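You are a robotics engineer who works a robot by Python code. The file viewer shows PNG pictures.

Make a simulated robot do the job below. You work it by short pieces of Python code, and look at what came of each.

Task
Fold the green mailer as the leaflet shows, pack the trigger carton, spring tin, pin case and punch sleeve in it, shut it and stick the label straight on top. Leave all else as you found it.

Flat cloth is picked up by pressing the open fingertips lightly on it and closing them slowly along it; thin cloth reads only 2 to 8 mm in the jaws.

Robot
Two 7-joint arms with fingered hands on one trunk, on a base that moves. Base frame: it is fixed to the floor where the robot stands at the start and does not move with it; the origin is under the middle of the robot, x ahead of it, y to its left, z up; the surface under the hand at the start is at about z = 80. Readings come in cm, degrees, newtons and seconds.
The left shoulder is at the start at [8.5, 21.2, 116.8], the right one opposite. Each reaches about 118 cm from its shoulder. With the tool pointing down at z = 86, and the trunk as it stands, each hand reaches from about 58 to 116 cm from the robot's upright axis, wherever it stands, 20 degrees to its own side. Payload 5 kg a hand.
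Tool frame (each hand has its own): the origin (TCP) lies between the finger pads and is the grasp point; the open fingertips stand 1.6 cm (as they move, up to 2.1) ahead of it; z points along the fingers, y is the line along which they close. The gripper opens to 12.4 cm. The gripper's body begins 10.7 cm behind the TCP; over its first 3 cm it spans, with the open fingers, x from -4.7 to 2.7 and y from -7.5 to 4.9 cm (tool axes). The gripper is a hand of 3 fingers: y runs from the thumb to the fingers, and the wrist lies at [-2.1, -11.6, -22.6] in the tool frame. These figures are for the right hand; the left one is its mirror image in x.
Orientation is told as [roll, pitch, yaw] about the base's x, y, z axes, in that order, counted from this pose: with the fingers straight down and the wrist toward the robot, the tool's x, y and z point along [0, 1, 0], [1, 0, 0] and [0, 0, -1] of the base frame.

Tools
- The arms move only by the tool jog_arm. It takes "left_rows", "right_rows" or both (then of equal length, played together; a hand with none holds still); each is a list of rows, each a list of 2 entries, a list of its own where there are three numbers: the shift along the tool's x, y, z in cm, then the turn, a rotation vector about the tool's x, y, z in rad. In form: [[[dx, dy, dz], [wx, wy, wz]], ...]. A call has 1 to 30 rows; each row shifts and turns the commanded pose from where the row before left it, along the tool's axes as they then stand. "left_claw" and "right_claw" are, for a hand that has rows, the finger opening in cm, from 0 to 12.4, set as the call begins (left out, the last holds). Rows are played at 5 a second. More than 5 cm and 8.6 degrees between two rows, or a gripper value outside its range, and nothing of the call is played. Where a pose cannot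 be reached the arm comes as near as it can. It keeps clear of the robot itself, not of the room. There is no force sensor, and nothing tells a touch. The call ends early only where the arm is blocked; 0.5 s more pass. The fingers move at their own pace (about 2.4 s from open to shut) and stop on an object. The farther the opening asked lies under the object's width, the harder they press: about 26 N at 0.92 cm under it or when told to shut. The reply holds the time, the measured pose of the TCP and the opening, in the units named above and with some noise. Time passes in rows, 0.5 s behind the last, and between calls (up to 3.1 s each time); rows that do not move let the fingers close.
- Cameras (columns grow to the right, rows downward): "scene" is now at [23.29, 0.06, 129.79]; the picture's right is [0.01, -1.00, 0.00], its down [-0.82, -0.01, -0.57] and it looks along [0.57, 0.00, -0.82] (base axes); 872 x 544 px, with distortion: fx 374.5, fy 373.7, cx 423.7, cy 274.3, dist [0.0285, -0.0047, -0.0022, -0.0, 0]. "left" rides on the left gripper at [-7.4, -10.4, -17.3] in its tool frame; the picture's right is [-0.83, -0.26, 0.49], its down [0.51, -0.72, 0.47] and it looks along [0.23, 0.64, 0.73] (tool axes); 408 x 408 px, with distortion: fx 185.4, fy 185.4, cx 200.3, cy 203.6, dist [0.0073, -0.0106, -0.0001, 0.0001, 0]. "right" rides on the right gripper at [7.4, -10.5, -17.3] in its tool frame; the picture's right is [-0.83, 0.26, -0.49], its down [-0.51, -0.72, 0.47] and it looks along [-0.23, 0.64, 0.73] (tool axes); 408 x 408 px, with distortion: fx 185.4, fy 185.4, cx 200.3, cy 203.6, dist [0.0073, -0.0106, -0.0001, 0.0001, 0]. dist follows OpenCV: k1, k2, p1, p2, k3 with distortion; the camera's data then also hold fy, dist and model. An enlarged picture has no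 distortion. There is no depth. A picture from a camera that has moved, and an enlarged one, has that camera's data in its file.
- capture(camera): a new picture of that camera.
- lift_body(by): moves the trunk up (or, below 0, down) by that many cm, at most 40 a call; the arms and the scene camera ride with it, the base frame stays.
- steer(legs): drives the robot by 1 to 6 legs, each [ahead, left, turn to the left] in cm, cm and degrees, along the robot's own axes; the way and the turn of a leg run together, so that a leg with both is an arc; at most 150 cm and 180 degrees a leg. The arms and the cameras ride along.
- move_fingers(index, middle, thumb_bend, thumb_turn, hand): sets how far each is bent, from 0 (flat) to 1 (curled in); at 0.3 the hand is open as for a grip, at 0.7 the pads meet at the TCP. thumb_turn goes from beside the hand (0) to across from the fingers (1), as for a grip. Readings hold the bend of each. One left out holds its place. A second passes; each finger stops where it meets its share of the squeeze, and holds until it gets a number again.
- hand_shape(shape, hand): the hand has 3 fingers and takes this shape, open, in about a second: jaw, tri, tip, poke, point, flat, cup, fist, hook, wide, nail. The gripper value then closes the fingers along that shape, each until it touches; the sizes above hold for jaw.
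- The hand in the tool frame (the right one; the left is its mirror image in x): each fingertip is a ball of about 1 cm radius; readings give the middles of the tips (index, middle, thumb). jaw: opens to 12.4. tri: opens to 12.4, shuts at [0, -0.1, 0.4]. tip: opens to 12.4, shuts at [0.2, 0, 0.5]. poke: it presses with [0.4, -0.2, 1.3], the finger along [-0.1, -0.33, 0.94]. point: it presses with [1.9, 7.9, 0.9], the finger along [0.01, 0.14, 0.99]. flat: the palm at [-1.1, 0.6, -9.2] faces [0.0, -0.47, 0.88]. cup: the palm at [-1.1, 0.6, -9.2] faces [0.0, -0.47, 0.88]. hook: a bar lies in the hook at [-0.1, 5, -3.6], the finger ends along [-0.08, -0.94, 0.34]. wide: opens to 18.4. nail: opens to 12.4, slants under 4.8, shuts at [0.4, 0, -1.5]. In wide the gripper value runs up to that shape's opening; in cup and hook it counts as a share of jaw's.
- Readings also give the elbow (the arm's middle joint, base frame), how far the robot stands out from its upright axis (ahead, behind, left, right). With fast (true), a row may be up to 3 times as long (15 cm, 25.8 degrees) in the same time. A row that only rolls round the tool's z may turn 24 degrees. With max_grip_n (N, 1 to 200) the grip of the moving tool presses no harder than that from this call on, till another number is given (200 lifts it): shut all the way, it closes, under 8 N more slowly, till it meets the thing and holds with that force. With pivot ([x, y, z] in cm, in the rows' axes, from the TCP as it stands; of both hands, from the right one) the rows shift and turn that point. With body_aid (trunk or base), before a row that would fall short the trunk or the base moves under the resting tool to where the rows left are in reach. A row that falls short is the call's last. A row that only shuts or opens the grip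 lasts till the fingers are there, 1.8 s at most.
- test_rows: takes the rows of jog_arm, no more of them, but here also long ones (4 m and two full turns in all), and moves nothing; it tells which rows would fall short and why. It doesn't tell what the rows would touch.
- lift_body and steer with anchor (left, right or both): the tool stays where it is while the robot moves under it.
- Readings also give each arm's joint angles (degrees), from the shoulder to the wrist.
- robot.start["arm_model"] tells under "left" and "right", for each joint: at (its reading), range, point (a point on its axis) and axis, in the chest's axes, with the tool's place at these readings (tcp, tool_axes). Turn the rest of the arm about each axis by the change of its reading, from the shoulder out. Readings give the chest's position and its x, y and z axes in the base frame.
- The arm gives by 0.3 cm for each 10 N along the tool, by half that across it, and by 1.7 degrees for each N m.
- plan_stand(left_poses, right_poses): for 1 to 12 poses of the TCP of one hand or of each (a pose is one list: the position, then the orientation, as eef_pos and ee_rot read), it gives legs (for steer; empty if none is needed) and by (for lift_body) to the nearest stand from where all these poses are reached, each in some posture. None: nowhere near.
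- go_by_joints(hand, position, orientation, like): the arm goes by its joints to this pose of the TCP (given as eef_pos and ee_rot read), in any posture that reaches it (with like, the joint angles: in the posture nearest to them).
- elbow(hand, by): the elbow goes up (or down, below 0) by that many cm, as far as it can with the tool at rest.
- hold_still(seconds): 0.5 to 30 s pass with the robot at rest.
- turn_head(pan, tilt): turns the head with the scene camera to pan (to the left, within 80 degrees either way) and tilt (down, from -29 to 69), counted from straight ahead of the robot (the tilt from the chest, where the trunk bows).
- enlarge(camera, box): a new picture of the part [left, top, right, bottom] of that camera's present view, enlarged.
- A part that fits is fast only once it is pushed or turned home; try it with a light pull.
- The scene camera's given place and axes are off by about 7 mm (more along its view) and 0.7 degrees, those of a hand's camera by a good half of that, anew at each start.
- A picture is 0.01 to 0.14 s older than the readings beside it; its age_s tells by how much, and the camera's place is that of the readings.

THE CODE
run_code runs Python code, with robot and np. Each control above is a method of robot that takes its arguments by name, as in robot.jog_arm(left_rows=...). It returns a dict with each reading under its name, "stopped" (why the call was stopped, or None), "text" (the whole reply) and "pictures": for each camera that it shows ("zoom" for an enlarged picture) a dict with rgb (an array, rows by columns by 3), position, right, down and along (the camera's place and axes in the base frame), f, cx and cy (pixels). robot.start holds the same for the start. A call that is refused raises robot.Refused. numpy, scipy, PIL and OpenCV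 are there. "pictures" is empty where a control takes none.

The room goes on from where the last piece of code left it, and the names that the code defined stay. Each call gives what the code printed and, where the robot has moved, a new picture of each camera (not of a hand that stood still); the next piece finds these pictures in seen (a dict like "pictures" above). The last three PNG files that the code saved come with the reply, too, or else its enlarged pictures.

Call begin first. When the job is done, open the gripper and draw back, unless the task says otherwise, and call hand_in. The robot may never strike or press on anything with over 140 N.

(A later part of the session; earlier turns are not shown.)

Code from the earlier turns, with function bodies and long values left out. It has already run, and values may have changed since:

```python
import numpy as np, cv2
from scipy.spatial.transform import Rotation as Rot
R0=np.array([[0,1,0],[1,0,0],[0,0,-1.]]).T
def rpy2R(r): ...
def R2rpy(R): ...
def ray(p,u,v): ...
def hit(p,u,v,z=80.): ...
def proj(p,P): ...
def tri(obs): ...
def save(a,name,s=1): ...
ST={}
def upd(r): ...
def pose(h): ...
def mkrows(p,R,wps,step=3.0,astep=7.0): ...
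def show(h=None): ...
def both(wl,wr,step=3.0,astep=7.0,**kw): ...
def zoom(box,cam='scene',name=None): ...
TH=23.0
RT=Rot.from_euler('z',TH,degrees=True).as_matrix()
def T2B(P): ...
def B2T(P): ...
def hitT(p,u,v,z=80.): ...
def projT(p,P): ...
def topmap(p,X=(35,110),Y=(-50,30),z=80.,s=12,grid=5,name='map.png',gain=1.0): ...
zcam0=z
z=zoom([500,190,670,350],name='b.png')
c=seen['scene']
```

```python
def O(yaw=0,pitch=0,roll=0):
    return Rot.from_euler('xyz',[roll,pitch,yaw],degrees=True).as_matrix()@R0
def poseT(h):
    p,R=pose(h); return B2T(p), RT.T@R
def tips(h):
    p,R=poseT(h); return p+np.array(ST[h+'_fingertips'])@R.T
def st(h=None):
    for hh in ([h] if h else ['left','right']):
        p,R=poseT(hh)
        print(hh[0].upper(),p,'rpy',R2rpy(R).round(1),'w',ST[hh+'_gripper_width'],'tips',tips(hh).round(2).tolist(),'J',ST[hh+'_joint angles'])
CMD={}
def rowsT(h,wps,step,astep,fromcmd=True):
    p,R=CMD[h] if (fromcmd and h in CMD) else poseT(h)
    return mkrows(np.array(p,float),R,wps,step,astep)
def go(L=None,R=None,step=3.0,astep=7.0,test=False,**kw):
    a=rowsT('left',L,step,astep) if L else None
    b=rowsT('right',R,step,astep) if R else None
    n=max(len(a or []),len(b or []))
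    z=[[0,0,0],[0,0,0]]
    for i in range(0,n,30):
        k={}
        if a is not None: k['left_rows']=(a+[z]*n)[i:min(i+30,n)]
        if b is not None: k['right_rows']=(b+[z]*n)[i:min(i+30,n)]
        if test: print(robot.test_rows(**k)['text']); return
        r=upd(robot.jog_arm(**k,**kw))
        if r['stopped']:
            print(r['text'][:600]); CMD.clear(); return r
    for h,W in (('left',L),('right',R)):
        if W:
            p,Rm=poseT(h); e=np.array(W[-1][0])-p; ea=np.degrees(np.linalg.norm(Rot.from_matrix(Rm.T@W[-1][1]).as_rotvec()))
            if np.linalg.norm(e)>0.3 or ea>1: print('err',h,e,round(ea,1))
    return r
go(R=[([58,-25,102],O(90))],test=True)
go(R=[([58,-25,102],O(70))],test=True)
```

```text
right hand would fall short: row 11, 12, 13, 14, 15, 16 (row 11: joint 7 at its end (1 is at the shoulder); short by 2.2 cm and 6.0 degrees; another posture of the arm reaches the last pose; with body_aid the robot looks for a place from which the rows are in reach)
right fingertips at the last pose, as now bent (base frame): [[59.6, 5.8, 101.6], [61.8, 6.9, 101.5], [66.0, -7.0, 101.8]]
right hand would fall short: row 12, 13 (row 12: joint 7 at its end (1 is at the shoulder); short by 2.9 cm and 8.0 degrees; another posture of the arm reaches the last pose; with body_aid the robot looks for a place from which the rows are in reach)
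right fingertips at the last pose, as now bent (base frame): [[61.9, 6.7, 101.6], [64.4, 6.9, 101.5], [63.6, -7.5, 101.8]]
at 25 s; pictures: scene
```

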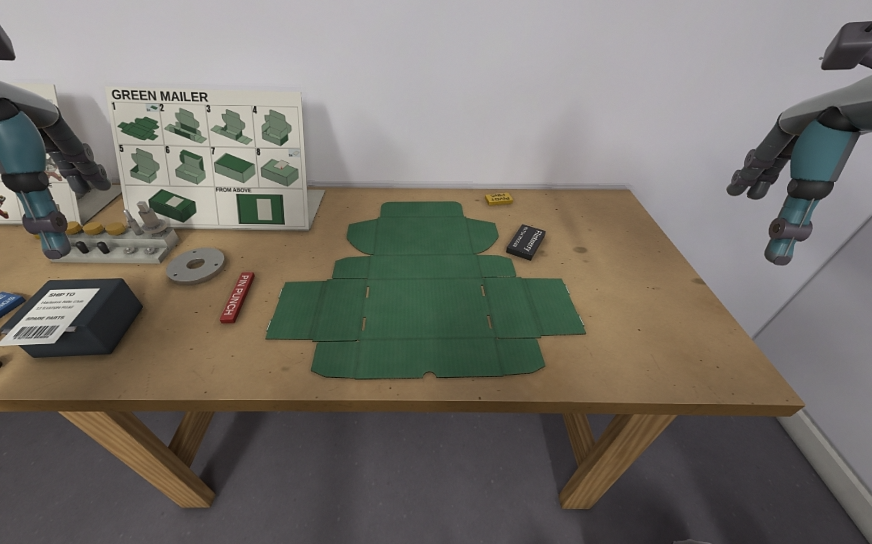

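```python
from scipy.optimize import least_squares
AM=robot.start['arm_model']
def rod(a,t):
    K=np.array([[0,-a[2],a[1]],[a[2],0,-a[0]],[-a[1],a[0],0]]); return np.eye(3)+np.sin(t)*K+(1-np.cos(t))*K@K
def fk(h,q,chest=None,full=False):
    m=AM[h]; Rr=np.eye(3); t=np.zeros(3); pts=[]
    for i in range(7):
        a=np.array(m['axis'][i]);a=a/np.linalg.norm(a); c=np.array(m['point'][i])
        pts.append(Rr@c+t)
        Ri=rod(a,np.radians(q[i]-m['at'][i]))
        t=Rr@(c-Ri@c)+t; Rr=Rr@Ri
    p=Rr@np.array(m['tcp'])+t; Rt=Rr@np.array(m['tool_axes']).T
    cp,cR=chest if chest else (B2T(ST['chest position']),RT.T@np.array(ST['chest axes']).T)
    if full: return cp+cR@p,cR@Rt,np.array(pts)@cR.T+cp
    return cp+cR@p,cR@Rt
for h in ['left','right']:
    p,R=fk(h,ST[h+'_joint angles']); print(p,R2rpy(R)); st(h)
def ik(h,p,R,q0=None,chest=None,margin=3,w=0.01):
    rg=np.array(AM[h]['range']); q0=np.array(ST[h+'_joint angles'] if q0 is None else q0,float)
    q0=np.clip(q0,rg[:,0]+margin+.1,rg[:,1]-margin-.1)
    def f(q):
        a,b=fk(h,q,chest); return np.r_[a-p,Rot.from_matrix(b.T@R).as_rotvec()*30,(q-q0)*w*0.1]
    s=least_squares(f,q0,bounds=(rg[:,0]+margin,rg[:,1]-margin),max_nfev=60)
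    return s.x,np.linalg.norm(s.fun[:6])
ql=ST['left_joint angles']
for yaw in [-30,0,45,90,120]:
    print(yaw,ik('right',np.array([60,-30,100]),O(yaw),ql),ik('right',np.array([60,-30,100]),O(yaw)))
```

```text
[ 50.06  19.4  107.82] [-0.2   0.14 20.14]
L [ 50.06  19.49 107.8 ] rpy [-0.1  0.1 20.2] w 12.39 tips [[57.07, 21.09, 107.43], [56.17, 23.42, 107.26], [43.28, 17.01, 107.58]] J [87.5, 73.9, -31.2, 127.3, 63.5, -99.4, 59.7]
[ 50.11 -60.69 108.02] [  0.07  -0.26 -19.69]
R [ 50.14 -60.69 107.99] rpy [  0.1  -0.2 -19.7] w 12.39 tips [[57.1, -62.23, 107.56], [56.33, -64.61, 107.51], [43.4, -58.27, 107.76]] J [89.4, 74.6, -33.3, 127.8, -116.2, 98.8, -119.7]
-30 (array([ 114.12,   36.29,  -73.41,  115.92,   51.56, -112.  ,   96.82]), np.float64(0.0003577673927491548)) (array([ 114.11,   36.28,  -73.4 ,  115.9 , -128.44,  112.  ,  -83.18]), np.float64(0.00034144515310285847))
0 (array([  97.39,   37.31,  -52.52,  118.87,   46.  , -102.84,   60.2 ]), np.float64(0.00010773300806963453)) (array([  99.33,   38.42,  -55.01,  118.85, -132.65,  101.35, -118.37]), np.float64(0.0007454267289246124))
45 (array([ 93.15,  40.72, -44.96, 112.67,  68.63, -84.57,  13.03]), np.float64(0.00015248216869730025)) (array([ 102.44,   46.11,  -57.81,  112.66, -106.39,   75.79, -163.93]), np.float64(0.00304973216471533))
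90 (array([ 95.9 ,  36.37, -44.78,  98.09,  94.32, -90.57, -35.23]), np.float64(0.0007958272203131636)) (array([ 165.92,   35.11, -144.  ,  121.36,  -99.76,   11.61, -169.  ]), np.float64(14.525608815480181))
120 (array([104.01,  33.67, -54.92,  87.76, 108.66, -99.46, -63.44]), np.float64(0.001472232111945108)) (array([ 162.44,   33.01, -144.  ,  122.81, -124.88,    2.91, -169.  ]), np.float64(23.134741786477285))
at 25 s; pictures: none, as the robot has not moved
```

```python
def gbj(h,p,R,like=None):
    k={} if like is None else {'like':[float(x) for x in like]}
    r=upd(robot.go_by_joints(hand=h,position=[float(x) for x in T2B(p)],orientation=[float(x) for x in R2rpy(RT@R)],**k)); CMD.pop(h,None); return r
q,e=ik('right',np.array([60,-45,108]),O(45),ql); print(q,e)
try:
    r=gbj('right',[60,-45,108],O(45),q); print(r['text'][:300])
except robot.Refused as ex: print(ex)
st()
```

```text
[ 93.44  50.66 -32.94 108.41  80.91 -90.23   0.79] 0.00018877153917520634
time_s: 31.2
left_eef_pos: [38.49, 37.51, 107.78]
left_ee_rot: [-0.1, 0.2, 43.2]
left_gripper_width: 12.39
left_shape: jaw
left_bend: [0.3, 0.3, 0.3, 0.97]
left_fingertips: [[-0.92, 7.13, 0.36], [1.58, 7.09, 0.52], [0.02, -7.22, 0.23]]
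left_joint angles: [87.5, 74.0, -31.3, 127.3, 63.5, -99.3, 59.7]
L [ 50.09  19.49 107.78] rpy [-0.1  0.2 20.2] w 12.39 tips [[57.09, 21.09, 107.4], [56.19, 23.42, 107.23], [43.3, 17.01, 107.58]] J [87.5, 74.0, -31.3, 127.3, 63.5, -99.3, 59.7]
R [ 60.02 -44.98 108.04] rpy [ 0.   0.3 45.1] w 12.4 tips [[64.38, -39.34, 107.54], [66.2, -41.05, 107.5], [54.96, -50.05, 107.87]] J [105.5, 58.4, -51.2, 108.4, 88.0, -79.2, 1.9]
at 31 s; pictures: scene, right
```

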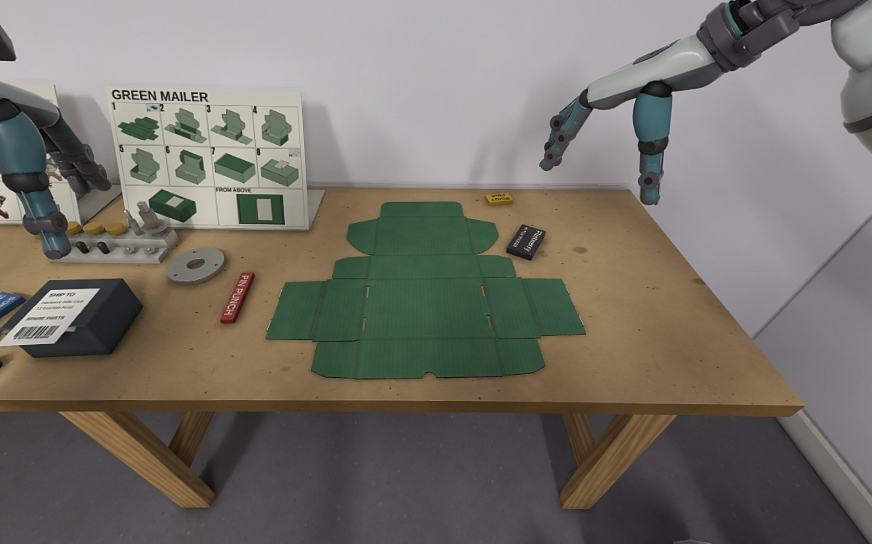

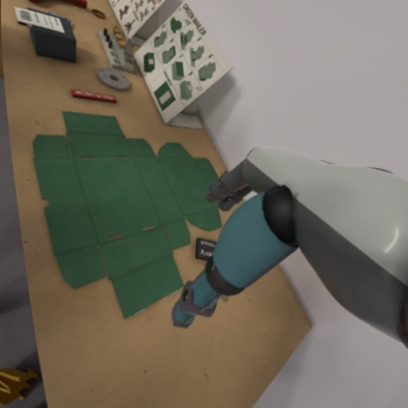

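```python
go(R=[([56,-22,110],O(90))]); st('right')
def zoomat(P,half=60,cam='scene',name=None,asp=1.6):
    c=robot.capture(camera=cam)['pictures'][cam]
    u,v=projT(c,P)[0]; H,W=c['rgb'].shape[:2]
    if cam!='scene': asp=1.0
    hw,hh=half,half/asp
    u=np.clip(u,hw,W-hw); v=np.clip(v,hh,H-hh)
    return zoom([int(u-hw),int(v-hh),int(u+hw),int(v+hh)],cam,name)
def claw(h,w,n=1,**kw):
    return upd(robot.jog_arm(**{h+'_rows':[[[0,0,0],[0,0,0]]]*n,h+'_claw':w},**kw))
def shape(h,s): return upd(robot.hand_shape(shape=s,hand=h))
def fing(h): print(h,ST[h+'_shape'],ST[h+'_gripper_width'],ST[h+'_bend'],ST[h+'_fingertips'])
ims=[]
shape('right','nail'); fing('right')
for w in [6,4,2,0]:
    claw('right',w,3); fing('right')
    ims.append(zoomat([56,-24,114],100)['rgb'])
save(np.vstack([np.hstack(ims[:2]),np.hstack(ims[2:])]),'a.png',0.75)
```

```text
R [ 55.94 -21.83 109.95] rpy [-0.2 -0.1 89.6] w 12.4 tips [[55.1, -14.75, 109.5], [57.6, -14.69, 109.47], [55.89, -28.99, 109.73]] J [110.4, 33.8, -54.2, 101.4, 100.8, -86.3, -22.6]
right nail 11.62 [0.31, 0.92, 0.3, 0.97] [[0.17, 7.1, 0.31], [-1.31, -0.42, -5.55], [0.0, -7.16, 0.21]]
right nail 5.94 [0.55, 0.93, 0.42, 1.0] [[0.1, 3.85, -0.52], [-1.32, -0.33, -5.67], [0.16, -4.09, -0.69]]
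right nail 4.01 [0.69, 0.93, 0.5, 1.0] [[0.38, 2.85, -1.5], [-1.32, -0.33, -5.67], [0.25, -3.11, -1.62]]
right nail 2.03 [0.72, 0.93, 0.5, 1.0] [[0.55, 2.05, -1.5], [-1.32, -0.33, -5.67], [0.27, -2.01, -1.66]]
right nail 0.01 [0.76, 0.96, 0.55, 1.0] [[0.68, 0.56, -1.56], [-1.29, -0.39, -6.23], [0.14, -0.81, -1.86]]
at 43 s; pictures: scene, right, a.png
```

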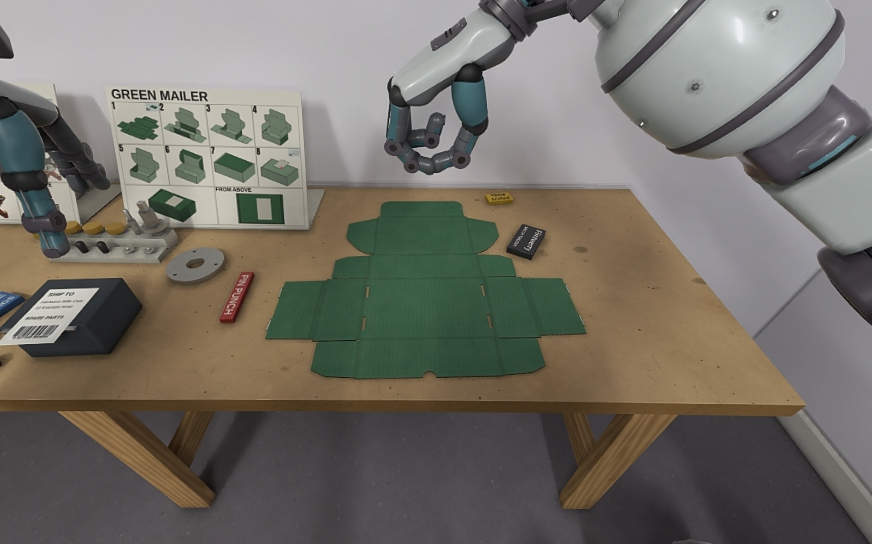

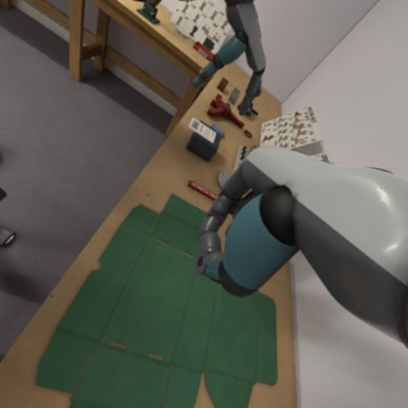

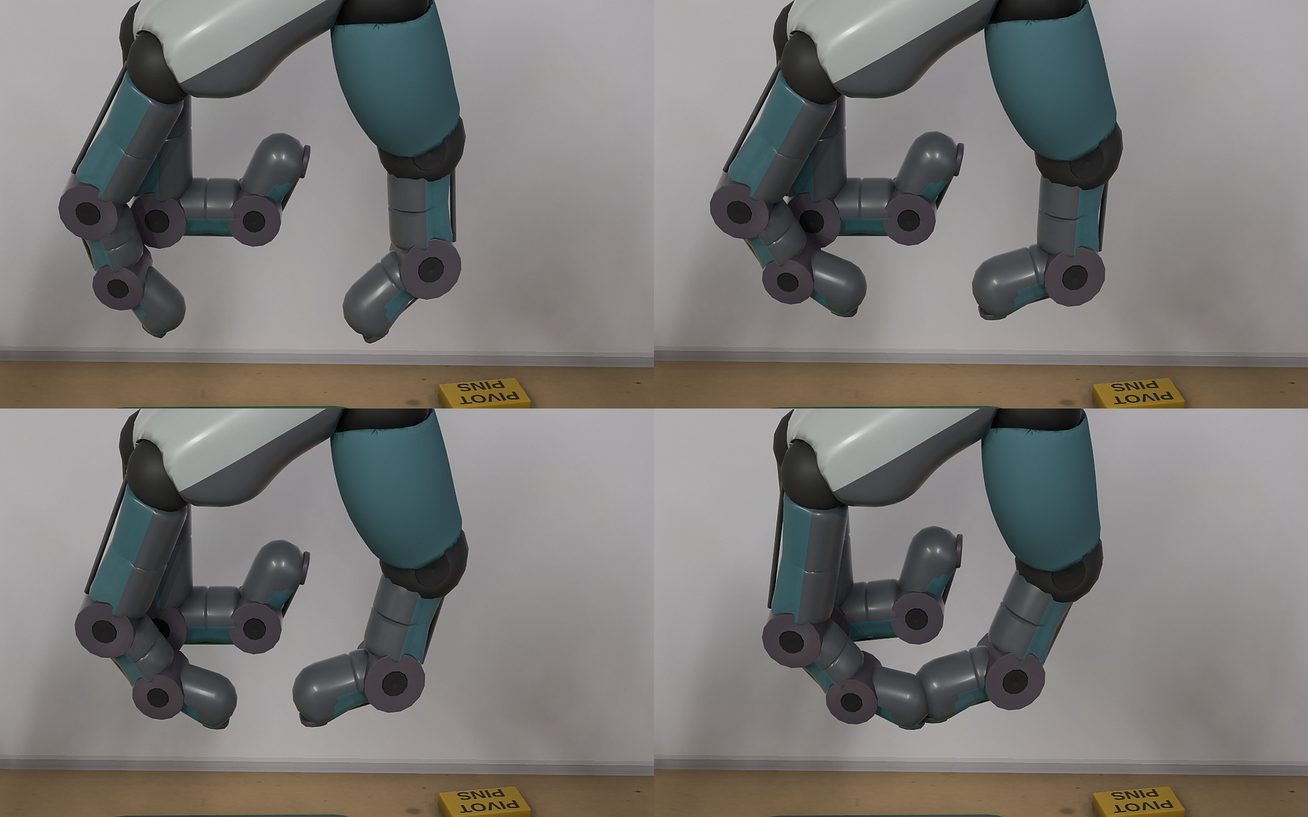

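```python
ims=[]; SH={}
def rec(n):
    fing('right'); z=zoomat([56,-22,115],120); SH[n]=(z,poseT('right'),ST['right_fingertips']); ims.append(z['rgb'])
claw('right',4,3); z=zoomat([56,-22,111.5],55,name='b.png'); SH['nail4']=(z,poseT('right'),ST['right_fingertips'])
shape('right','jaw'); claw('right',12.4,5); rec('jaw12')
claw('right',5,8); rec('jaw5')
claw('right',0,8); rec('jaw0')
shape('right','poke'); upd(robot.hold_still(seconds=1)); rec('poke')
shape('right','point'); upd(robot.hold_still(seconds=1)); rec('point')
shape('right','hook'); upd(robot.hold_still(seconds=1)); rec('hook')
save(np.vstack([np.hstack(ims[:2]),np.hstack(ims[2:4]),np.hstack(ims[4:])]),'a.png',0.6)
```

```text
right jaw 11.91 [0.3, 0.3, 0.33, 0.97] [[0.85, 7.13, 0.43], [-1.58, 7.14, 0.45], [-0.05, -7.2, 0.2]]
right jaw 5.04 [0.54, 0.54, 0.54, 1.0] [[0.85, 3.39, 0.51], [-1.5, 3.52, 0.42], [0.08, -3.64, 0.49]]
right jaw 0.0 [0.7, 0.72, 0.7, 1.0] [[0.76, 0.61, 0.44], [-1.57, 0.33, 0.24], [-0.15, -0.45, 0.18]]
right poke 0.0 [0.71, 0.93, 1.0, 1.0] [[0.56, 0.14, 0.41], [-1.25, -0.35, -5.71], [0.8, -0.46, -5.02]]
right point 11.88 [0.28, 1.0, 1.0, 0.86] [[1.79, 7.82, -0.07], [-1.36, -0.92, -6.82], [2.29, 3.78, -3.24]]
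right hook 4.0 [0.59, 0.52, 0.78, 0.13] [[1.21, 4.2, -1.99], [-1.48, 4.59, -1.21], [6.22, 5.98, -5.13]]
at 61 s; pictures: scene, right, b.png, a.png
```

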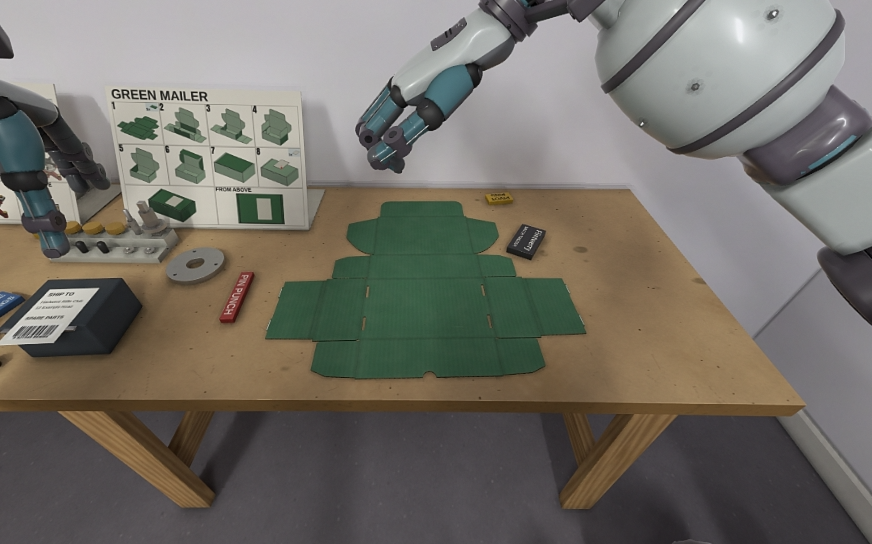

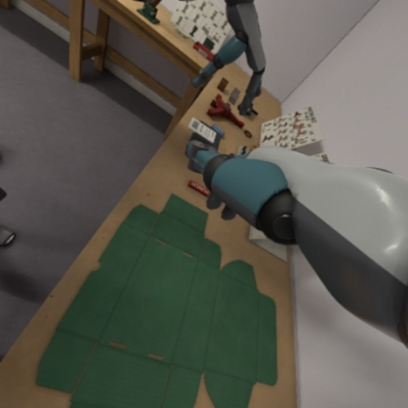

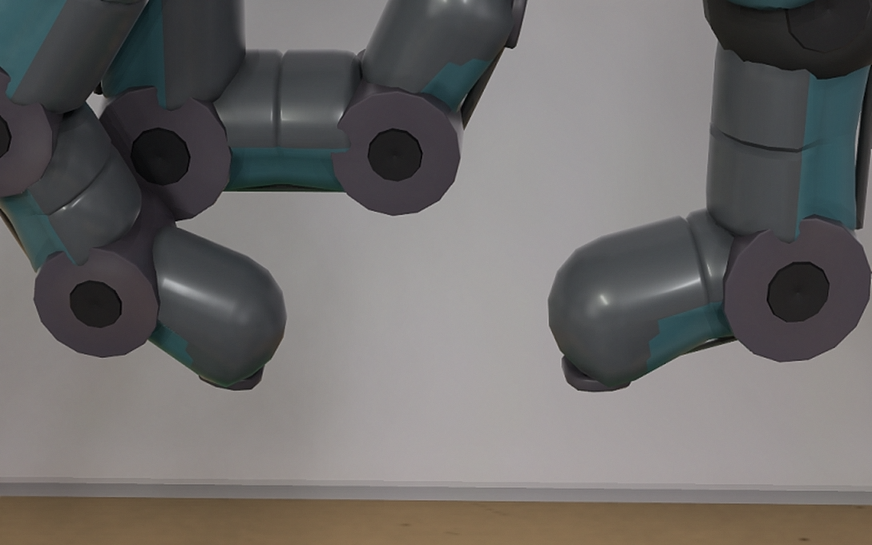

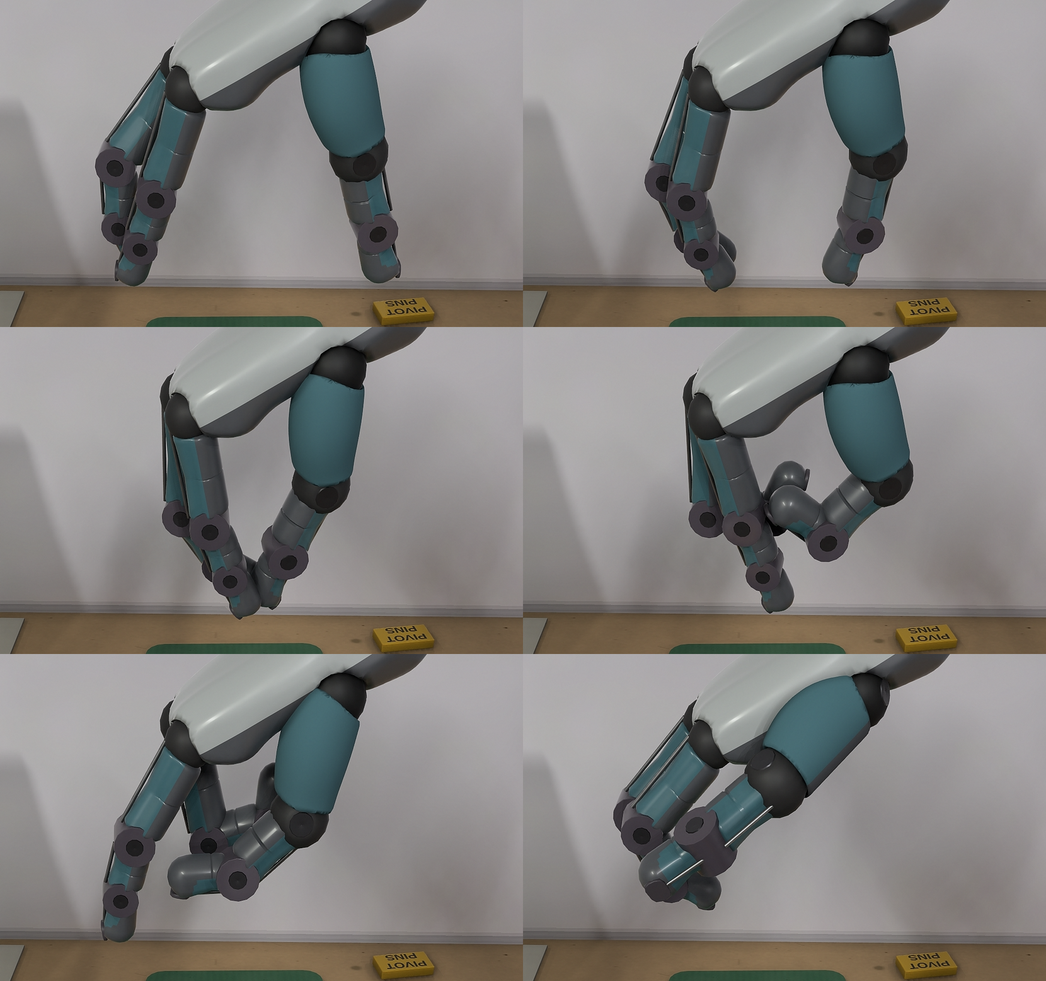

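```python
shape('right','poke'); shape('left','poke')
CAL=[]
def grab(cam,idx):
    if cam=='scene':
        c=robot.capture(camera=cam)['pictures'][cam]
        for P in ([55,-2,80],[55,-38,80],[85,-20,80],[60,-20,80]):
            CAL.append((cam,idx,zoomat(P,130)))
    else:
        for b in ([0,0,204,204],[204,0,408,204],[0,204,204,408],[204,204,408,408]):
            CAL.append((cam,idx,zoom(b,cam)))
PR=[([60,-22,98],O(90)),([72,-30,95],O(110,10)),([62,-35,95],O(45,15)),([60,-38,95],O(0,15)),([70,-42,98],O(-25,10,0)),([55,-30,104],O(20,10,-10))]
for i,w in enumerate(PR):
    go(R=[w],step=4,astep=8); upd(robot.hold_still(seconds=0.5)); grab('right',i)
go(R=[([55,-62,104],O(20))],step=4,astep=8)
def mir(w):
    p,R=w; e=R2rpy(R); return ([p[0],-42-p[1],p[2]],O(-e[2],e[1],-e[0]))
go(L=[([55,0,106],O(-10))],step=4,astep=8)
for i,w in enumerate(PR[::-1]):
    go(L=[mir(w)],step=4,astep=8); upd(robot.hold_still(seconds=0.5)); grab('left',10+i)
go(L=[([55,12,104],O(-20))],step=4,astep=8); st()
upd(robot.hold_still(seconds=0.5)); grab('scene',20)
save(CAL[-1][2]['rgb'],'a.png')
```

```text
L [ 54.89  12.   104.1 ] rpy [  0.2   0.  -19.8] w 0.02 tips [[54.8, 11.42, 103.75], [54.96, 13.33, 109.72], [54.19, 11.38, 109.11]] J [94.7, 71.5, -45.3, 120.3, 76.4, -76.9, 24.9]
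R [ 54.86 -62.01 103.87] rpy [-0.1 -0.2 19.8] w 0.01 tips [[55.51, -61.46, 103.29], [54.82, -63.41, 109.41], [57.39, -55.68, 107.56]] J [99.7, 80.8, -53.3, 115.3, 84.0, -68.7, 14.7]
at 98 s; pictures: scene, right, left, a.png
```

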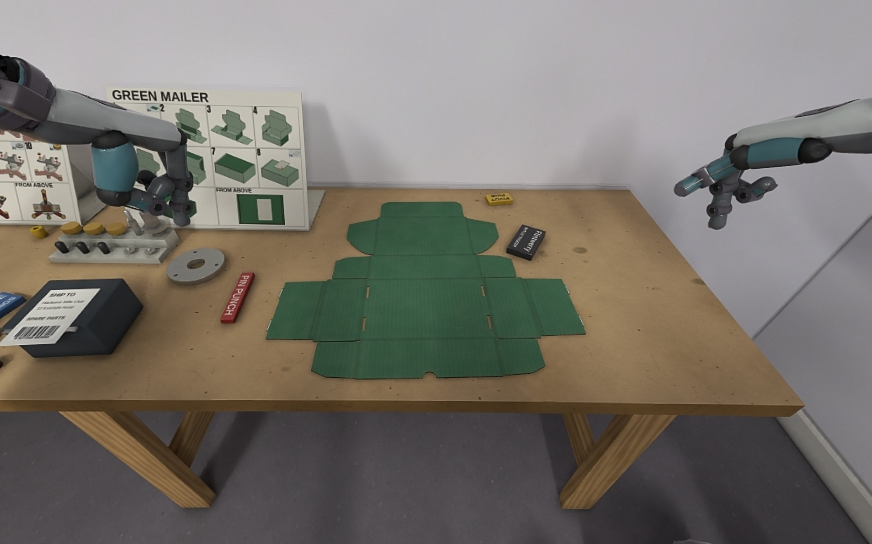

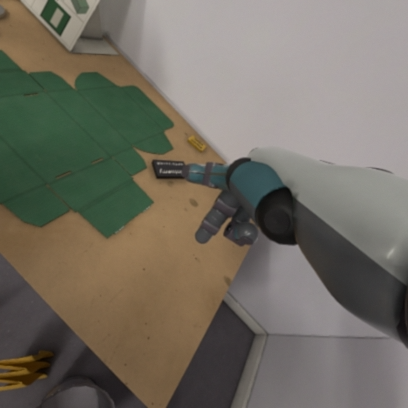

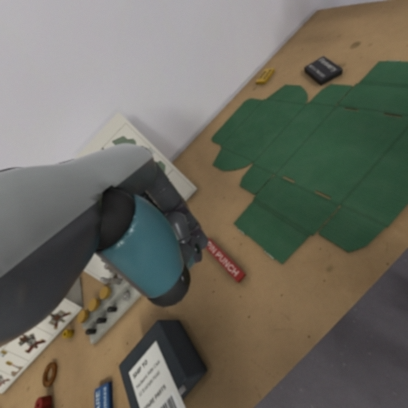

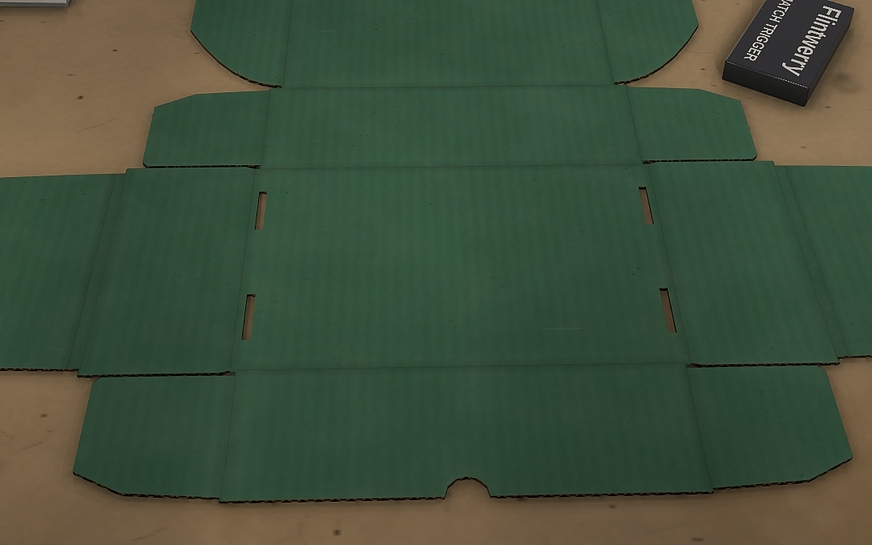

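```python
XR=(42,103);YR=(-62,8);S=12
def tm(p,z=80.): return topmap(p,X=XR,Y=YR,z=z,s=S,grid=0,name='/tmp/x.png')
def feat(im):
    g=im.astype(np.float32)+3
    a=np.log(g.sum(2)); b=np.log(g[...,1]/g[...,0])
    return np.dstack([cv2.GaussianBlur(x,(0,0),1.2)-cv2.GaussianBlur(x,(0,0),10) for x in (a,b)]).astype(np.float32)
ref=tm(zcam0); fr=feat(ref)
mask=(cv2.erode((ref.sum(2)>0).astype(np.uint8),np.ones((45,45)))>0)
def px(X,Y): return int((YR[1]-Y)*S),int((XR[1]-X)*S)
for (x0,x1,y0,y1) in [(72,91,-52,-37),(94,104,-47,-34),(82,104,3,9),(42,44,-62,8),(101,104,-62,8)]:
    a=px(x1,y1);b=px(x0,y0); mask[max(a[1],0):b[1],max(a[0],0):b[0]]=0
pts=cv2.goodFeaturesToTrack(fr[...,0],70,0.01,22,mask=mask.astype(np.uint8),blockSize=7)[:,0].astype(int)
OBS=[]
def m2T(u,v): return np.array([XR[1]-v/S,YR[1]-u/S,80.])
allp=[('scene',21,zcam0)]+CAL
for ci,(cam,idx,p) in enumerate(allp):
    im=tm(p); f=feat(im); ok=cv2.erode((im.sum(2)>0).astype(np.uint8),np.ones((41,41)))
    for k,(u,v) in enumerate(pts):
        h=16;sr=24
        if min(u,v)<h+sr or u+h+sr>=f.shape[1] or v+h+sr>=f.shape[0] or not ok[v,u]: continue
        t=fr[v-h:v+h+1,u-h:u+h+1]; w=f[v-h-sr:v+h+sr+1,u-h-sr:u+h+sr+1]
        cc=cv2.matchTemplate(w,t,cv2.TM_CCOEFF_NORMED); j,i=np.unravel_index(cc.argmax(),cc.shape)
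        if cc[j,i]<0.72 or min(i,j)==0 or max(i,j)==2*sr: continue
        di=0.5*(cc[j,i-1]-cc[j,i+1])/(cc[j,i-1]-2*cc[j,i]+cc[j,i+1]); dj=0.5*(cc[j-1,i]-cc[j+1,i])/(cc[j-1,i]-2*cc[j,i]+cc[j+1,i])
        OBS.append((ci,k,m2T(u+i+di-sr,v+j+dj-sr)))
print(len(pts),len(OBS),{c:sum(allp[o[0]][0]==c for o in OBS) for c in('scene','left','right')})
cams=['scene','left','right']
def camR(p): return np.array([p['right'],p['down'],p['along']]).T
oc=np.array([cams.index(allp[o[0]][0]) for o in OBS]); ok_=np.array([o[1] for o in OBS])
oR=np.array([RT.T@camR(allp[o[0]][2]) for o in OBS]); oP=np.array([B2T(allp[o[0]][2]['position']) for o in OBS])
od=np.einsum('nji,nj->ni',oR,np.array([o[2] for o in OBS])-oP)
def res(x,raw=False):
    cr=Rot.from_rotvec(x[:18].reshape(3,6)[:,3:]*0.01).as_matrix()[oc]; ct=x[:18].reshape(3,6)[oc,:3]
    d=np.einsum('nij,njk,nk->ni',oR,cr,od); o=oP+np.einsum('nij,nj->ni',oR,ct)
    H=o+d*((x[18]-o[:,2])/d[:,2])[:,None]
    e=H[:,:2]-x[19:].reshape(-1,2)[ok_]
    if raw: return e
    return np.r_[e.ravel(),x[:18]*0.08]
x0=np.r_[np.zeros(18),80,np.array([m2T(*q)[:2] for q in pts]).ravel()]
sol=least_squares(res,x0,loss='cauchy',f_scale=0.12); x=sol.x
print(x[:18].reshape(3,6),x[18]); e=np.linalg.norm(res(x,True),axis=1); print([np.percentile(e[oc==i],[50,80,95]) for i in range(3)])
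for ci in sorted(set(allp[o[0]][1] for o in OBS)):
    m=np.array([allp[o[0]][1]==ci for o in OBS]); print(ci,m.sum(),np.median(res(x,True)[m],0))
```

```text
70 390 {'scene': 110, 'left': 134, 'right': 146}
[[ 0.18 -0.3  -0.99 -0.22  0.61 -0.81]
 [ 0.15 -0.2   0.64 -0.82  0.26 -0.23]
 [-0.1   0.16  0.07  0.47 -0.59 -0.17]] 80.11932768392205
[array([0.05, 0.07, 0.42]), array([0.09, 0.23, 1.22]), array([0.08, 0.17, 0.94])]
0 28 [-0.03  0.07]
1 6 [0.09 0.17]
2 37 [-0.02 -0.05]
3 25 [ 0.   -0.05]
4 13 [-0.06  0.08]
5 37 [0.   0.02]
10 28 [-0.03 -0.01]
11 18 [0.02 0.03]
12 27 [-0.02 -0.05]
13 26 [ 0.04 -0.01]
14 10 [-0.03 -0.03]
15 25 [0.06 0.07]
20 46 [ 0. -0.]
21 64 [-0.01  0.  ]
at 98 s; pictures: x.png
```

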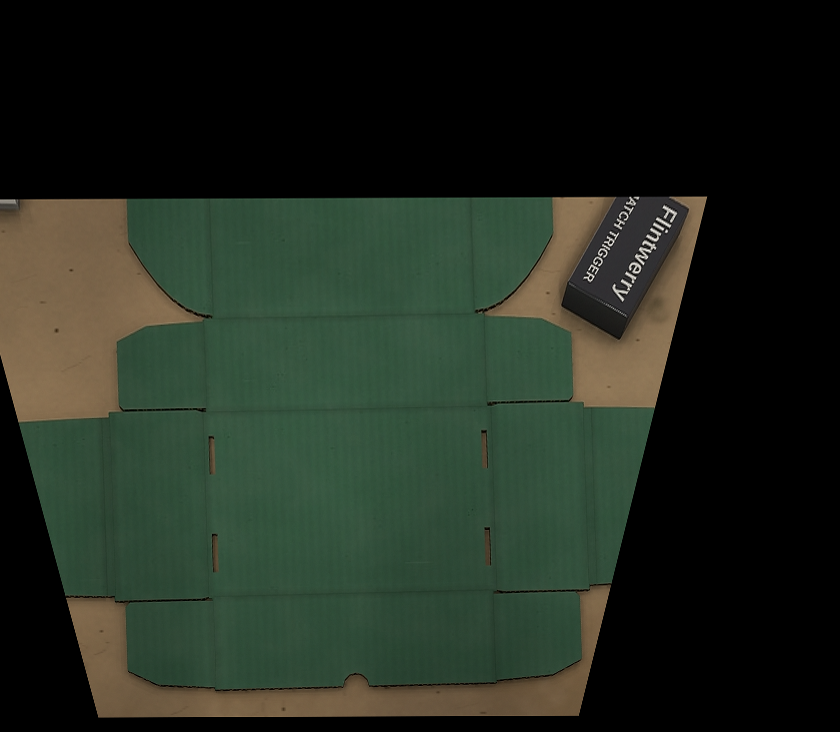

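```python
CC={c:x[:18].reshape(3,6)[i].copy() for i,c in enumerate(cams)}
def fix(p,cam):
    if p.get('fixed'): return p
    q=dict(p); R=camR(p); q['position']=np.array(p['position'])+R@CC[cam][:3]
    R2=R@Rot.from_rotvec(CC[cam][3:]*0.01).as_matrix(); q['right'],q['down'],q['along']=R2.T; q['fixed']=True; return q
def cap(cam='scene'): return fix(robot.capture(camera=cam)['pictures'][cam],cam)
def zoom(box,cam='scene',name=None):
    z=fix(robot.enlarge(camera=cam,box=[int(b) for b in box])['pictures']['zoom'],cam)
    if name: save(bright(z['rgb']),name)
    return z
def bright(a,g=0.72): return (255*(a/255.)**g).astype(np.uint8)
def zoomat(P,half=60,cam='scene',name=None,asp=1.6):
    c=cap(cam); u,v=projT(c,P)[0]; H,W=c['rgb'].shape[:2]
    if cam!='scene': asp=1.0
    hw,hh=half,half/asp
    u=np.clip(u,hw,W-hw); v=np.clip(v,hh,H-hh)
    return zoom([u-hw,v-hh,u+hw,v+hh],cam,name)
def triT(obs):
    X,e=tri(obs); return B2T(X),e
z,(p,R),ft=SH['nail4']; z=fix(z,'scene'); im=z['rgb'].copy()
for t in p+np.array(ft)@R.T:
    u,v=projT(z,t)[0]; d=np.linalg.norm(T2B(t)-z['position']); cv2.circle(im,(int(u),int(v)),int(z['f']/d),(255,255,0),1)
save(im,'a.png',0.7); print(ft)
im=topmap(fix(zcam0,'scene'),X=(42,101),Y=(-52,10),z=80.15,s=18,gain=1.6)
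```

```text
[[0.39, 3.07, -1.51], [-1.26, -0.56, -5.69], [0.33, -3.11, -1.66]]
at 98 s; pictures: a.png, map.png
```

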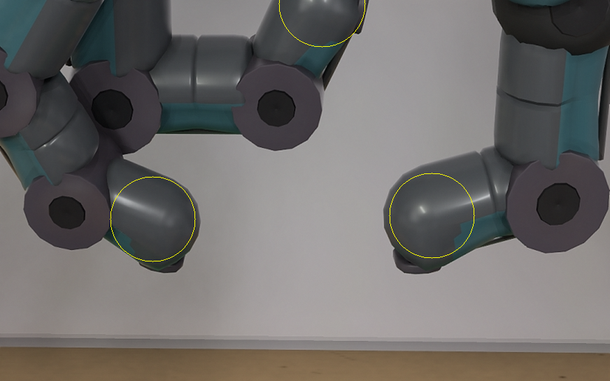

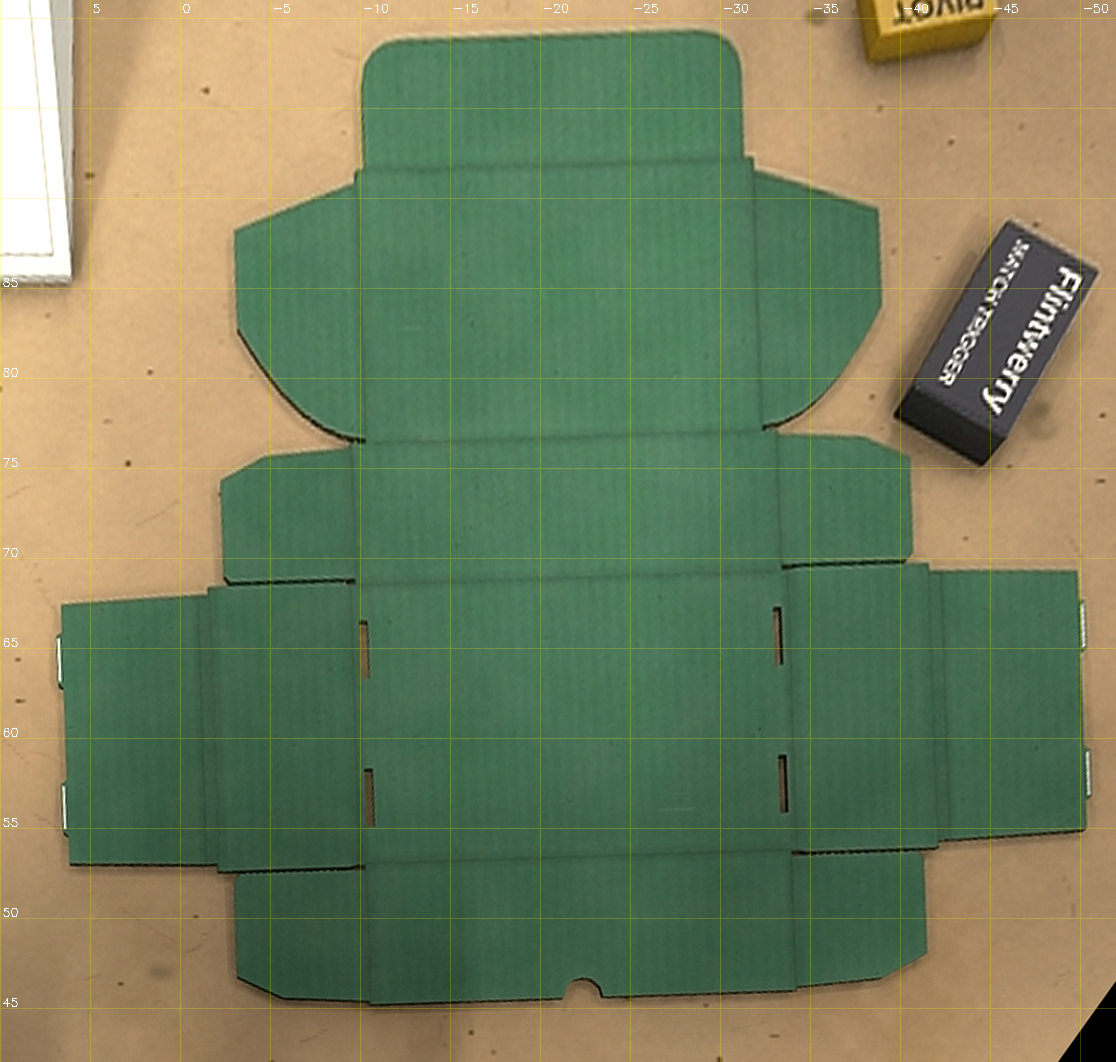

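```python
BX={'c':np.array([61.1,-21.9]),'a':2.0}
def B(u,v,z=0.):
    a=np.radians(BX['a']); return np.array([BX['c'][0]+u*np.cos(a)-v*np.sin(a),BX['c'][1]+u*np.sin(a)+v*np.cos(a),80+z])
def toB(P):
    P=np.atleast_2d(P); a=np.radians(BX['a']); d=P[:,:2]-BX['c']
    return np.c_[d[:,0]*np.cos(a)+d[:,1]*np.sin(a),-d[:,0]*np.sin(a)+d[:,1]*np.cos(a),P[:,2]-80].squeeze()
def OB(yaw=0,pitch=0,roll=0): return O(yaw+BX['a'],pitch,roll)
_go=go
def go(L=None,R=None,sync=False,**kw):
    if sync:
        if L: CMD.pop('left',None)
        if R: CMD.pop('right',None)
    r=_go(L,R,**kw)
    if r is not None and not r['stopped']:
        if L: CMD['left']=(np.array(L[-1][0],float),L[-1][1])
        if R: CMD['right']=(np.array(R[-1][0],float),R[-1][1])
    return r
def g1(h,wps,**kw): return go(L=wps,**kw) if h=='left' else go(R=wps,**kw)
def at(P,R,off): return (np.array(P,float)-R@np.array(off,float),R)   # pose that puts tool point off at P
def sb(h=None):
    for hh in ([h] if h else ['left','right']):
        p,R=poseT(hh); e=R2rpy(R); e[2]-=BX['a']
        print(hh[0].upper(),'tcp',toB(p),'rpy',e.round(1),'w',ST[hh+'_gripper_width'],'tips',toB(tips(hh)).round(2).tolist(),'bend',ST[hh+'_bend'])
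shape('left','jaw'); claw('left',6,6); fing('left')
go(L=[(B(3.5,4,14),OB(-90))],sync=True); go(L=[(B(3.5,4,2.6),OB(-90))],sync=True,step=2); go(L=[(B(3.5,4,2.2),OB(-90))],sync=True); sb('left')
for z_ in [2.0,1.9,1.8,1.7,1.6,1.5,1.4]:
    go(L=[(B(3.5,4,z_),OB(-90))]); print(z_,end=' '); sb('left')
```

```text
left jaw 5.95 [0.51, 0.51, 0.51, 1.0] [[-0.86, 3.91, 0.55], [1.62, 4.04, 0.5], [-0.04, -4.14, 0.4]]
L tcp [3.51 4.02 2.14] rpy [  0.2  -0.1 -89.6] w 5.95 tips [[2.68, 0.1, 1.59], [5.16, -0.01, 1.65], [3.44, 8.16, 1.73]] bend [0.51, 0.51, 0.51, 1.0]
2.0 L tcp [3.58 4.   1.84] rpy [  0.2  -0.1 -89.6] w 5.95 tips [[2.74, 0.08, 1.29], [5.23, -0.03, 1.35], [3.51, 8.14, 1.43]] bend [0.51, 0.51, 0.51, 1.0]
1.9 L tcp [3.57 3.99 1.83] rpy [  0.2  -0.1 -89.6] w 5.96 tips [[2.74, 0.07, 1.28], [5.22, -0.04, 1.34], [3.5, 8.13, 1.42]] bend [0.51, 0.51, 0.51, 1.0]
1.8 L tcp [3.57 3.99 1.82] rpy [  0.2  -0.1 -89.6] w 6.0 tips [[2.74, 0.07, 1.27], [5.22, -0.04, 1.33], [3.5, 8.13, 1.41]] bend [0.51, 0.51, 0.51, 1.0]
1.7 L tcp [3.57 3.97 1.81] rpy [  0.2  -0.1 -89.6] w 6.0 tips [[2.74, 0.05, 1.26], [5.22, -0.06, 1.32], [3.54, 8.08, 1.47]] bend [0.51, 0.51, 0.5, 1.0]
1.6 L tcp [3.56 3.96 1.81] rpy [  0.2  -0.1 -89.8] w 6.05 tips [[2.8, -0.07, 1.25], [5.19, -0.07, 1.32], [3.55, 8.07, 1.47]] bend [0.51, 0.51, 0.5, 1.0]
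err left [-0.1   0.04 -0.32] 0.6
1.5 L tcp [3.6  3.96 1.82] rpy [  0.3  -0.2 -89.5] w 6.04 tips [[2.75, 0.08, 1.26], [5.26, -0.07, 1.34], [3.56, 8.06, 1.48]] bend [0.51, 0.51, 0.5, 1.0]
err left [-0.09  0.06 -0.45] 0.5
1.4 L tcp [3.59 3.94 1.85] rpy [  0.1   0.1 -89.5] w 6.06 tips [[2.72, -0.11, 1.32], [5.25, -0.09, 1.35], [3.64, 8.02, 1.48]] bend [0.5, 0.51, 0.53, 1.0]
at 113 s; pictures: scene, left
```

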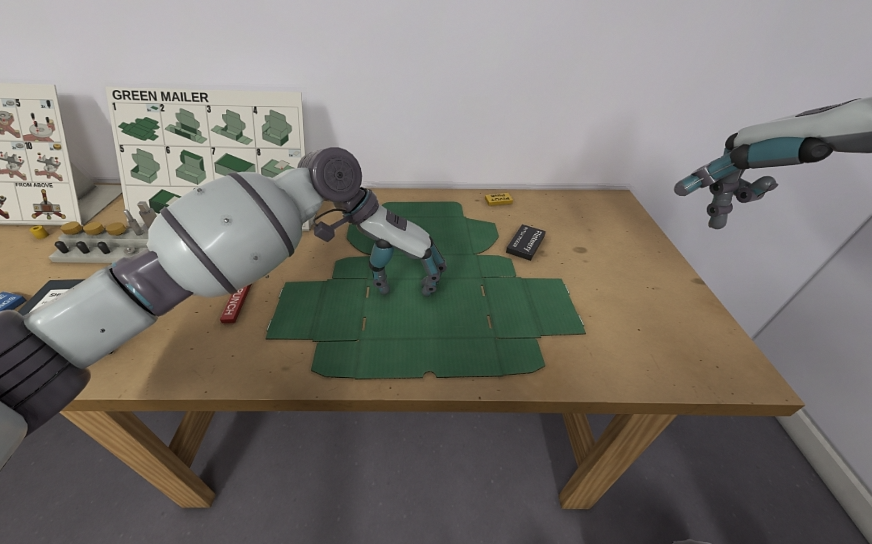

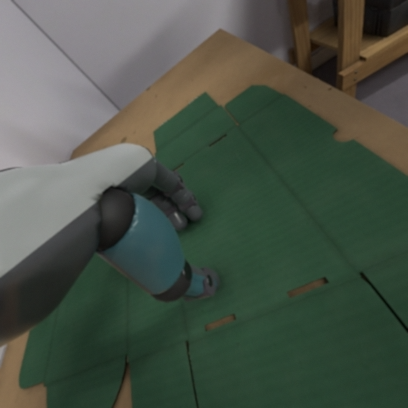

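```python
go(L=[(B(3.5,4,1.6),OB(-90))])
shape('right','jaw'); shape('right','nail'); claw('right',4,8); fing('right')
upd(robot.move_fingers(index=1.0,hand='right')); fing('right')
TN=np.array(ST['right_fingertips'][2])
w=at(B(-17.5,-6,4),OB(0),TN)
print(ik('right',*w))
go(R=[(B(-14,-18,16),OB(10)),w],test=True,sync=True)
```

```text
err left [-0.16  0.06 -0.35] 0.6
right nail 4.07 [0.68, 0.93, 0.5, 1.0] [[0.4, 2.98, -1.55], [-1.33, -0.43, -5.69], [0.27, -3.08, -1.63]]
right fingers 1.97 [0.83, 0.93, 0.5, 1.0] [[0.91, -0.34, -3.48], [-1.33, -0.43, -5.69], [0.27, -3.08, -1.63]]
(array([ 83.33,  44.84, -66.46, 134.86,  30.58, -95.32,  73.16]), np.float64(0.0003118206940796963))
every row is in reach
right fingertips at the last pose, as now bent (base frame): [[53.6, -7.4, 86.0], [54.4, -9.4, 88.2], [51.3, -9.1, 84.1]]
at 121 s; pictures: scene, right
```

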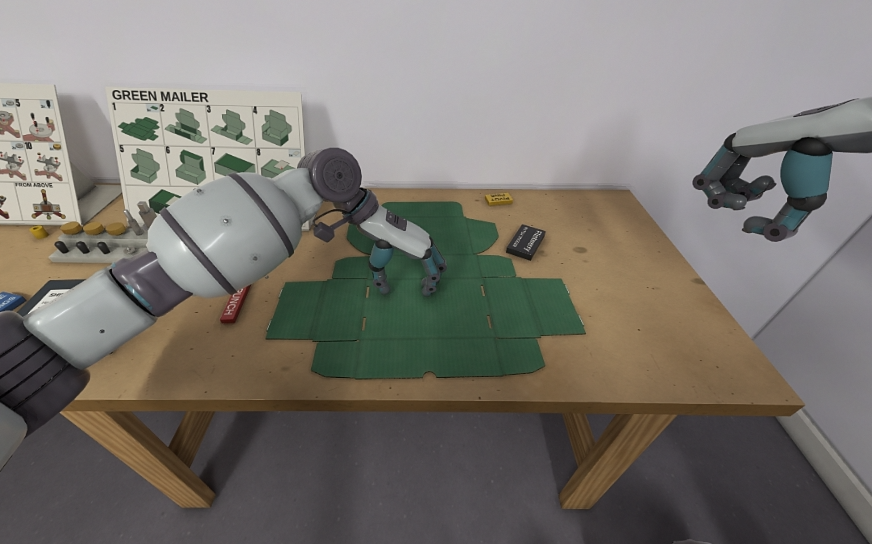

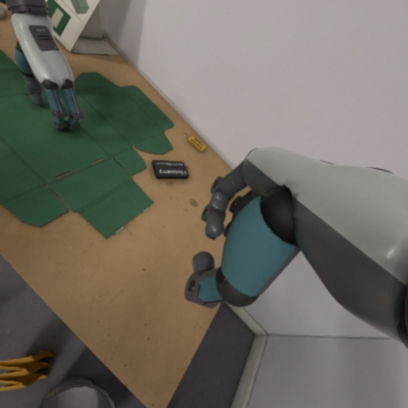

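```python
upd(robot.move_fingers(index=1.0,hand='right')); fing('right')
go(R=[(B(-14,-18,16),OB(10)),w],sync=True); 
go(R=[at(B(-17.5,-6,1.9),OB(0),TN)],sync=True,step=1.5); go(R=[at(B(-17.5,-6,1.7),OB(0),TN)],sync=True); sb('right')
for z_ in [1.5,1.35,1.2,1.1,1.0]:
    go(R=[at(B(-17.5,-6,z_),OB(0),TN)]); print(z_,end=' '); sb('right')
z=zoomat(B(-16,-6,1),40,'right','a.png')
```

```text
right fingers 3.83 [0.98, 0.93, 0.5, 1.0] [[0.78, -1.0, -6.58], [-1.33, -0.43, -5.69], [0.27, -3.08, -1.63]]
R tcp [-14.23  -6.3    0.23] rpy [-0.1 -0.1 -0.1] w 4.46 tips [[-14.86, -5.42, 7.23], [-14.67, -7.62, 5.92], [-17.31, -6.02, 1.85]] bend [1.0, 0.93, 0.49, 0.98]
1.5 R tcp [-14.28  -6.16   0.06] rpy [-0.1 -0.1 -0.1] w 4.46 tips [[-14.91, -5.27, 7.06], [-14.72, -7.48, 5.75], [-17.36, -5.88, 1.68]] bend [1.0, 0.93, 0.49, 0.98]
1.35 R tcp [-14.23  -6.2   -0.12] rpy [-0.1 -0.1 -0.1] w 4.46 tips [[-14.86, -5.32, 6.88], [-14.68, -7.52, 5.57], [-17.32, -5.92, 1.5]] bend [1.0, 0.93, 0.49, 0.98]
1.2 R tcp [-14.3   -6.17  -0.36] rpy [-0.1 -0.1 -0.1] w 4.46 tips [[-14.93, -5.29, 6.64], [-14.74, -7.49, 5.33], [-17.38, -5.89, 1.26]] bend [1.0, 0.93, 0.49, 0.98]
1.1 R tcp [-14.18  -6.29  -0.36] rpy [-0.1 -0.1 -0.1] w 4.46 tips [[-14.81, -5.41, 6.64], [-14.62, -7.61, 5.33], [-17.26, -6.01, 1.26]] bend [1.0, 0.93, 0.49, 0.98]
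1.0 R tcp [-14.24  -6.24  -0.45] rpy [-0.1 -0.1 -0.1] w 4.46 tips [[-14.87, -5.36, 6.55], [-14.68, -7.56, 5.24], [-17.32, -5.96, 1.17]] bend [1.0, 0.93, 0.49, 0.98]
at 131 s; pictures: scene, right, a.png
```

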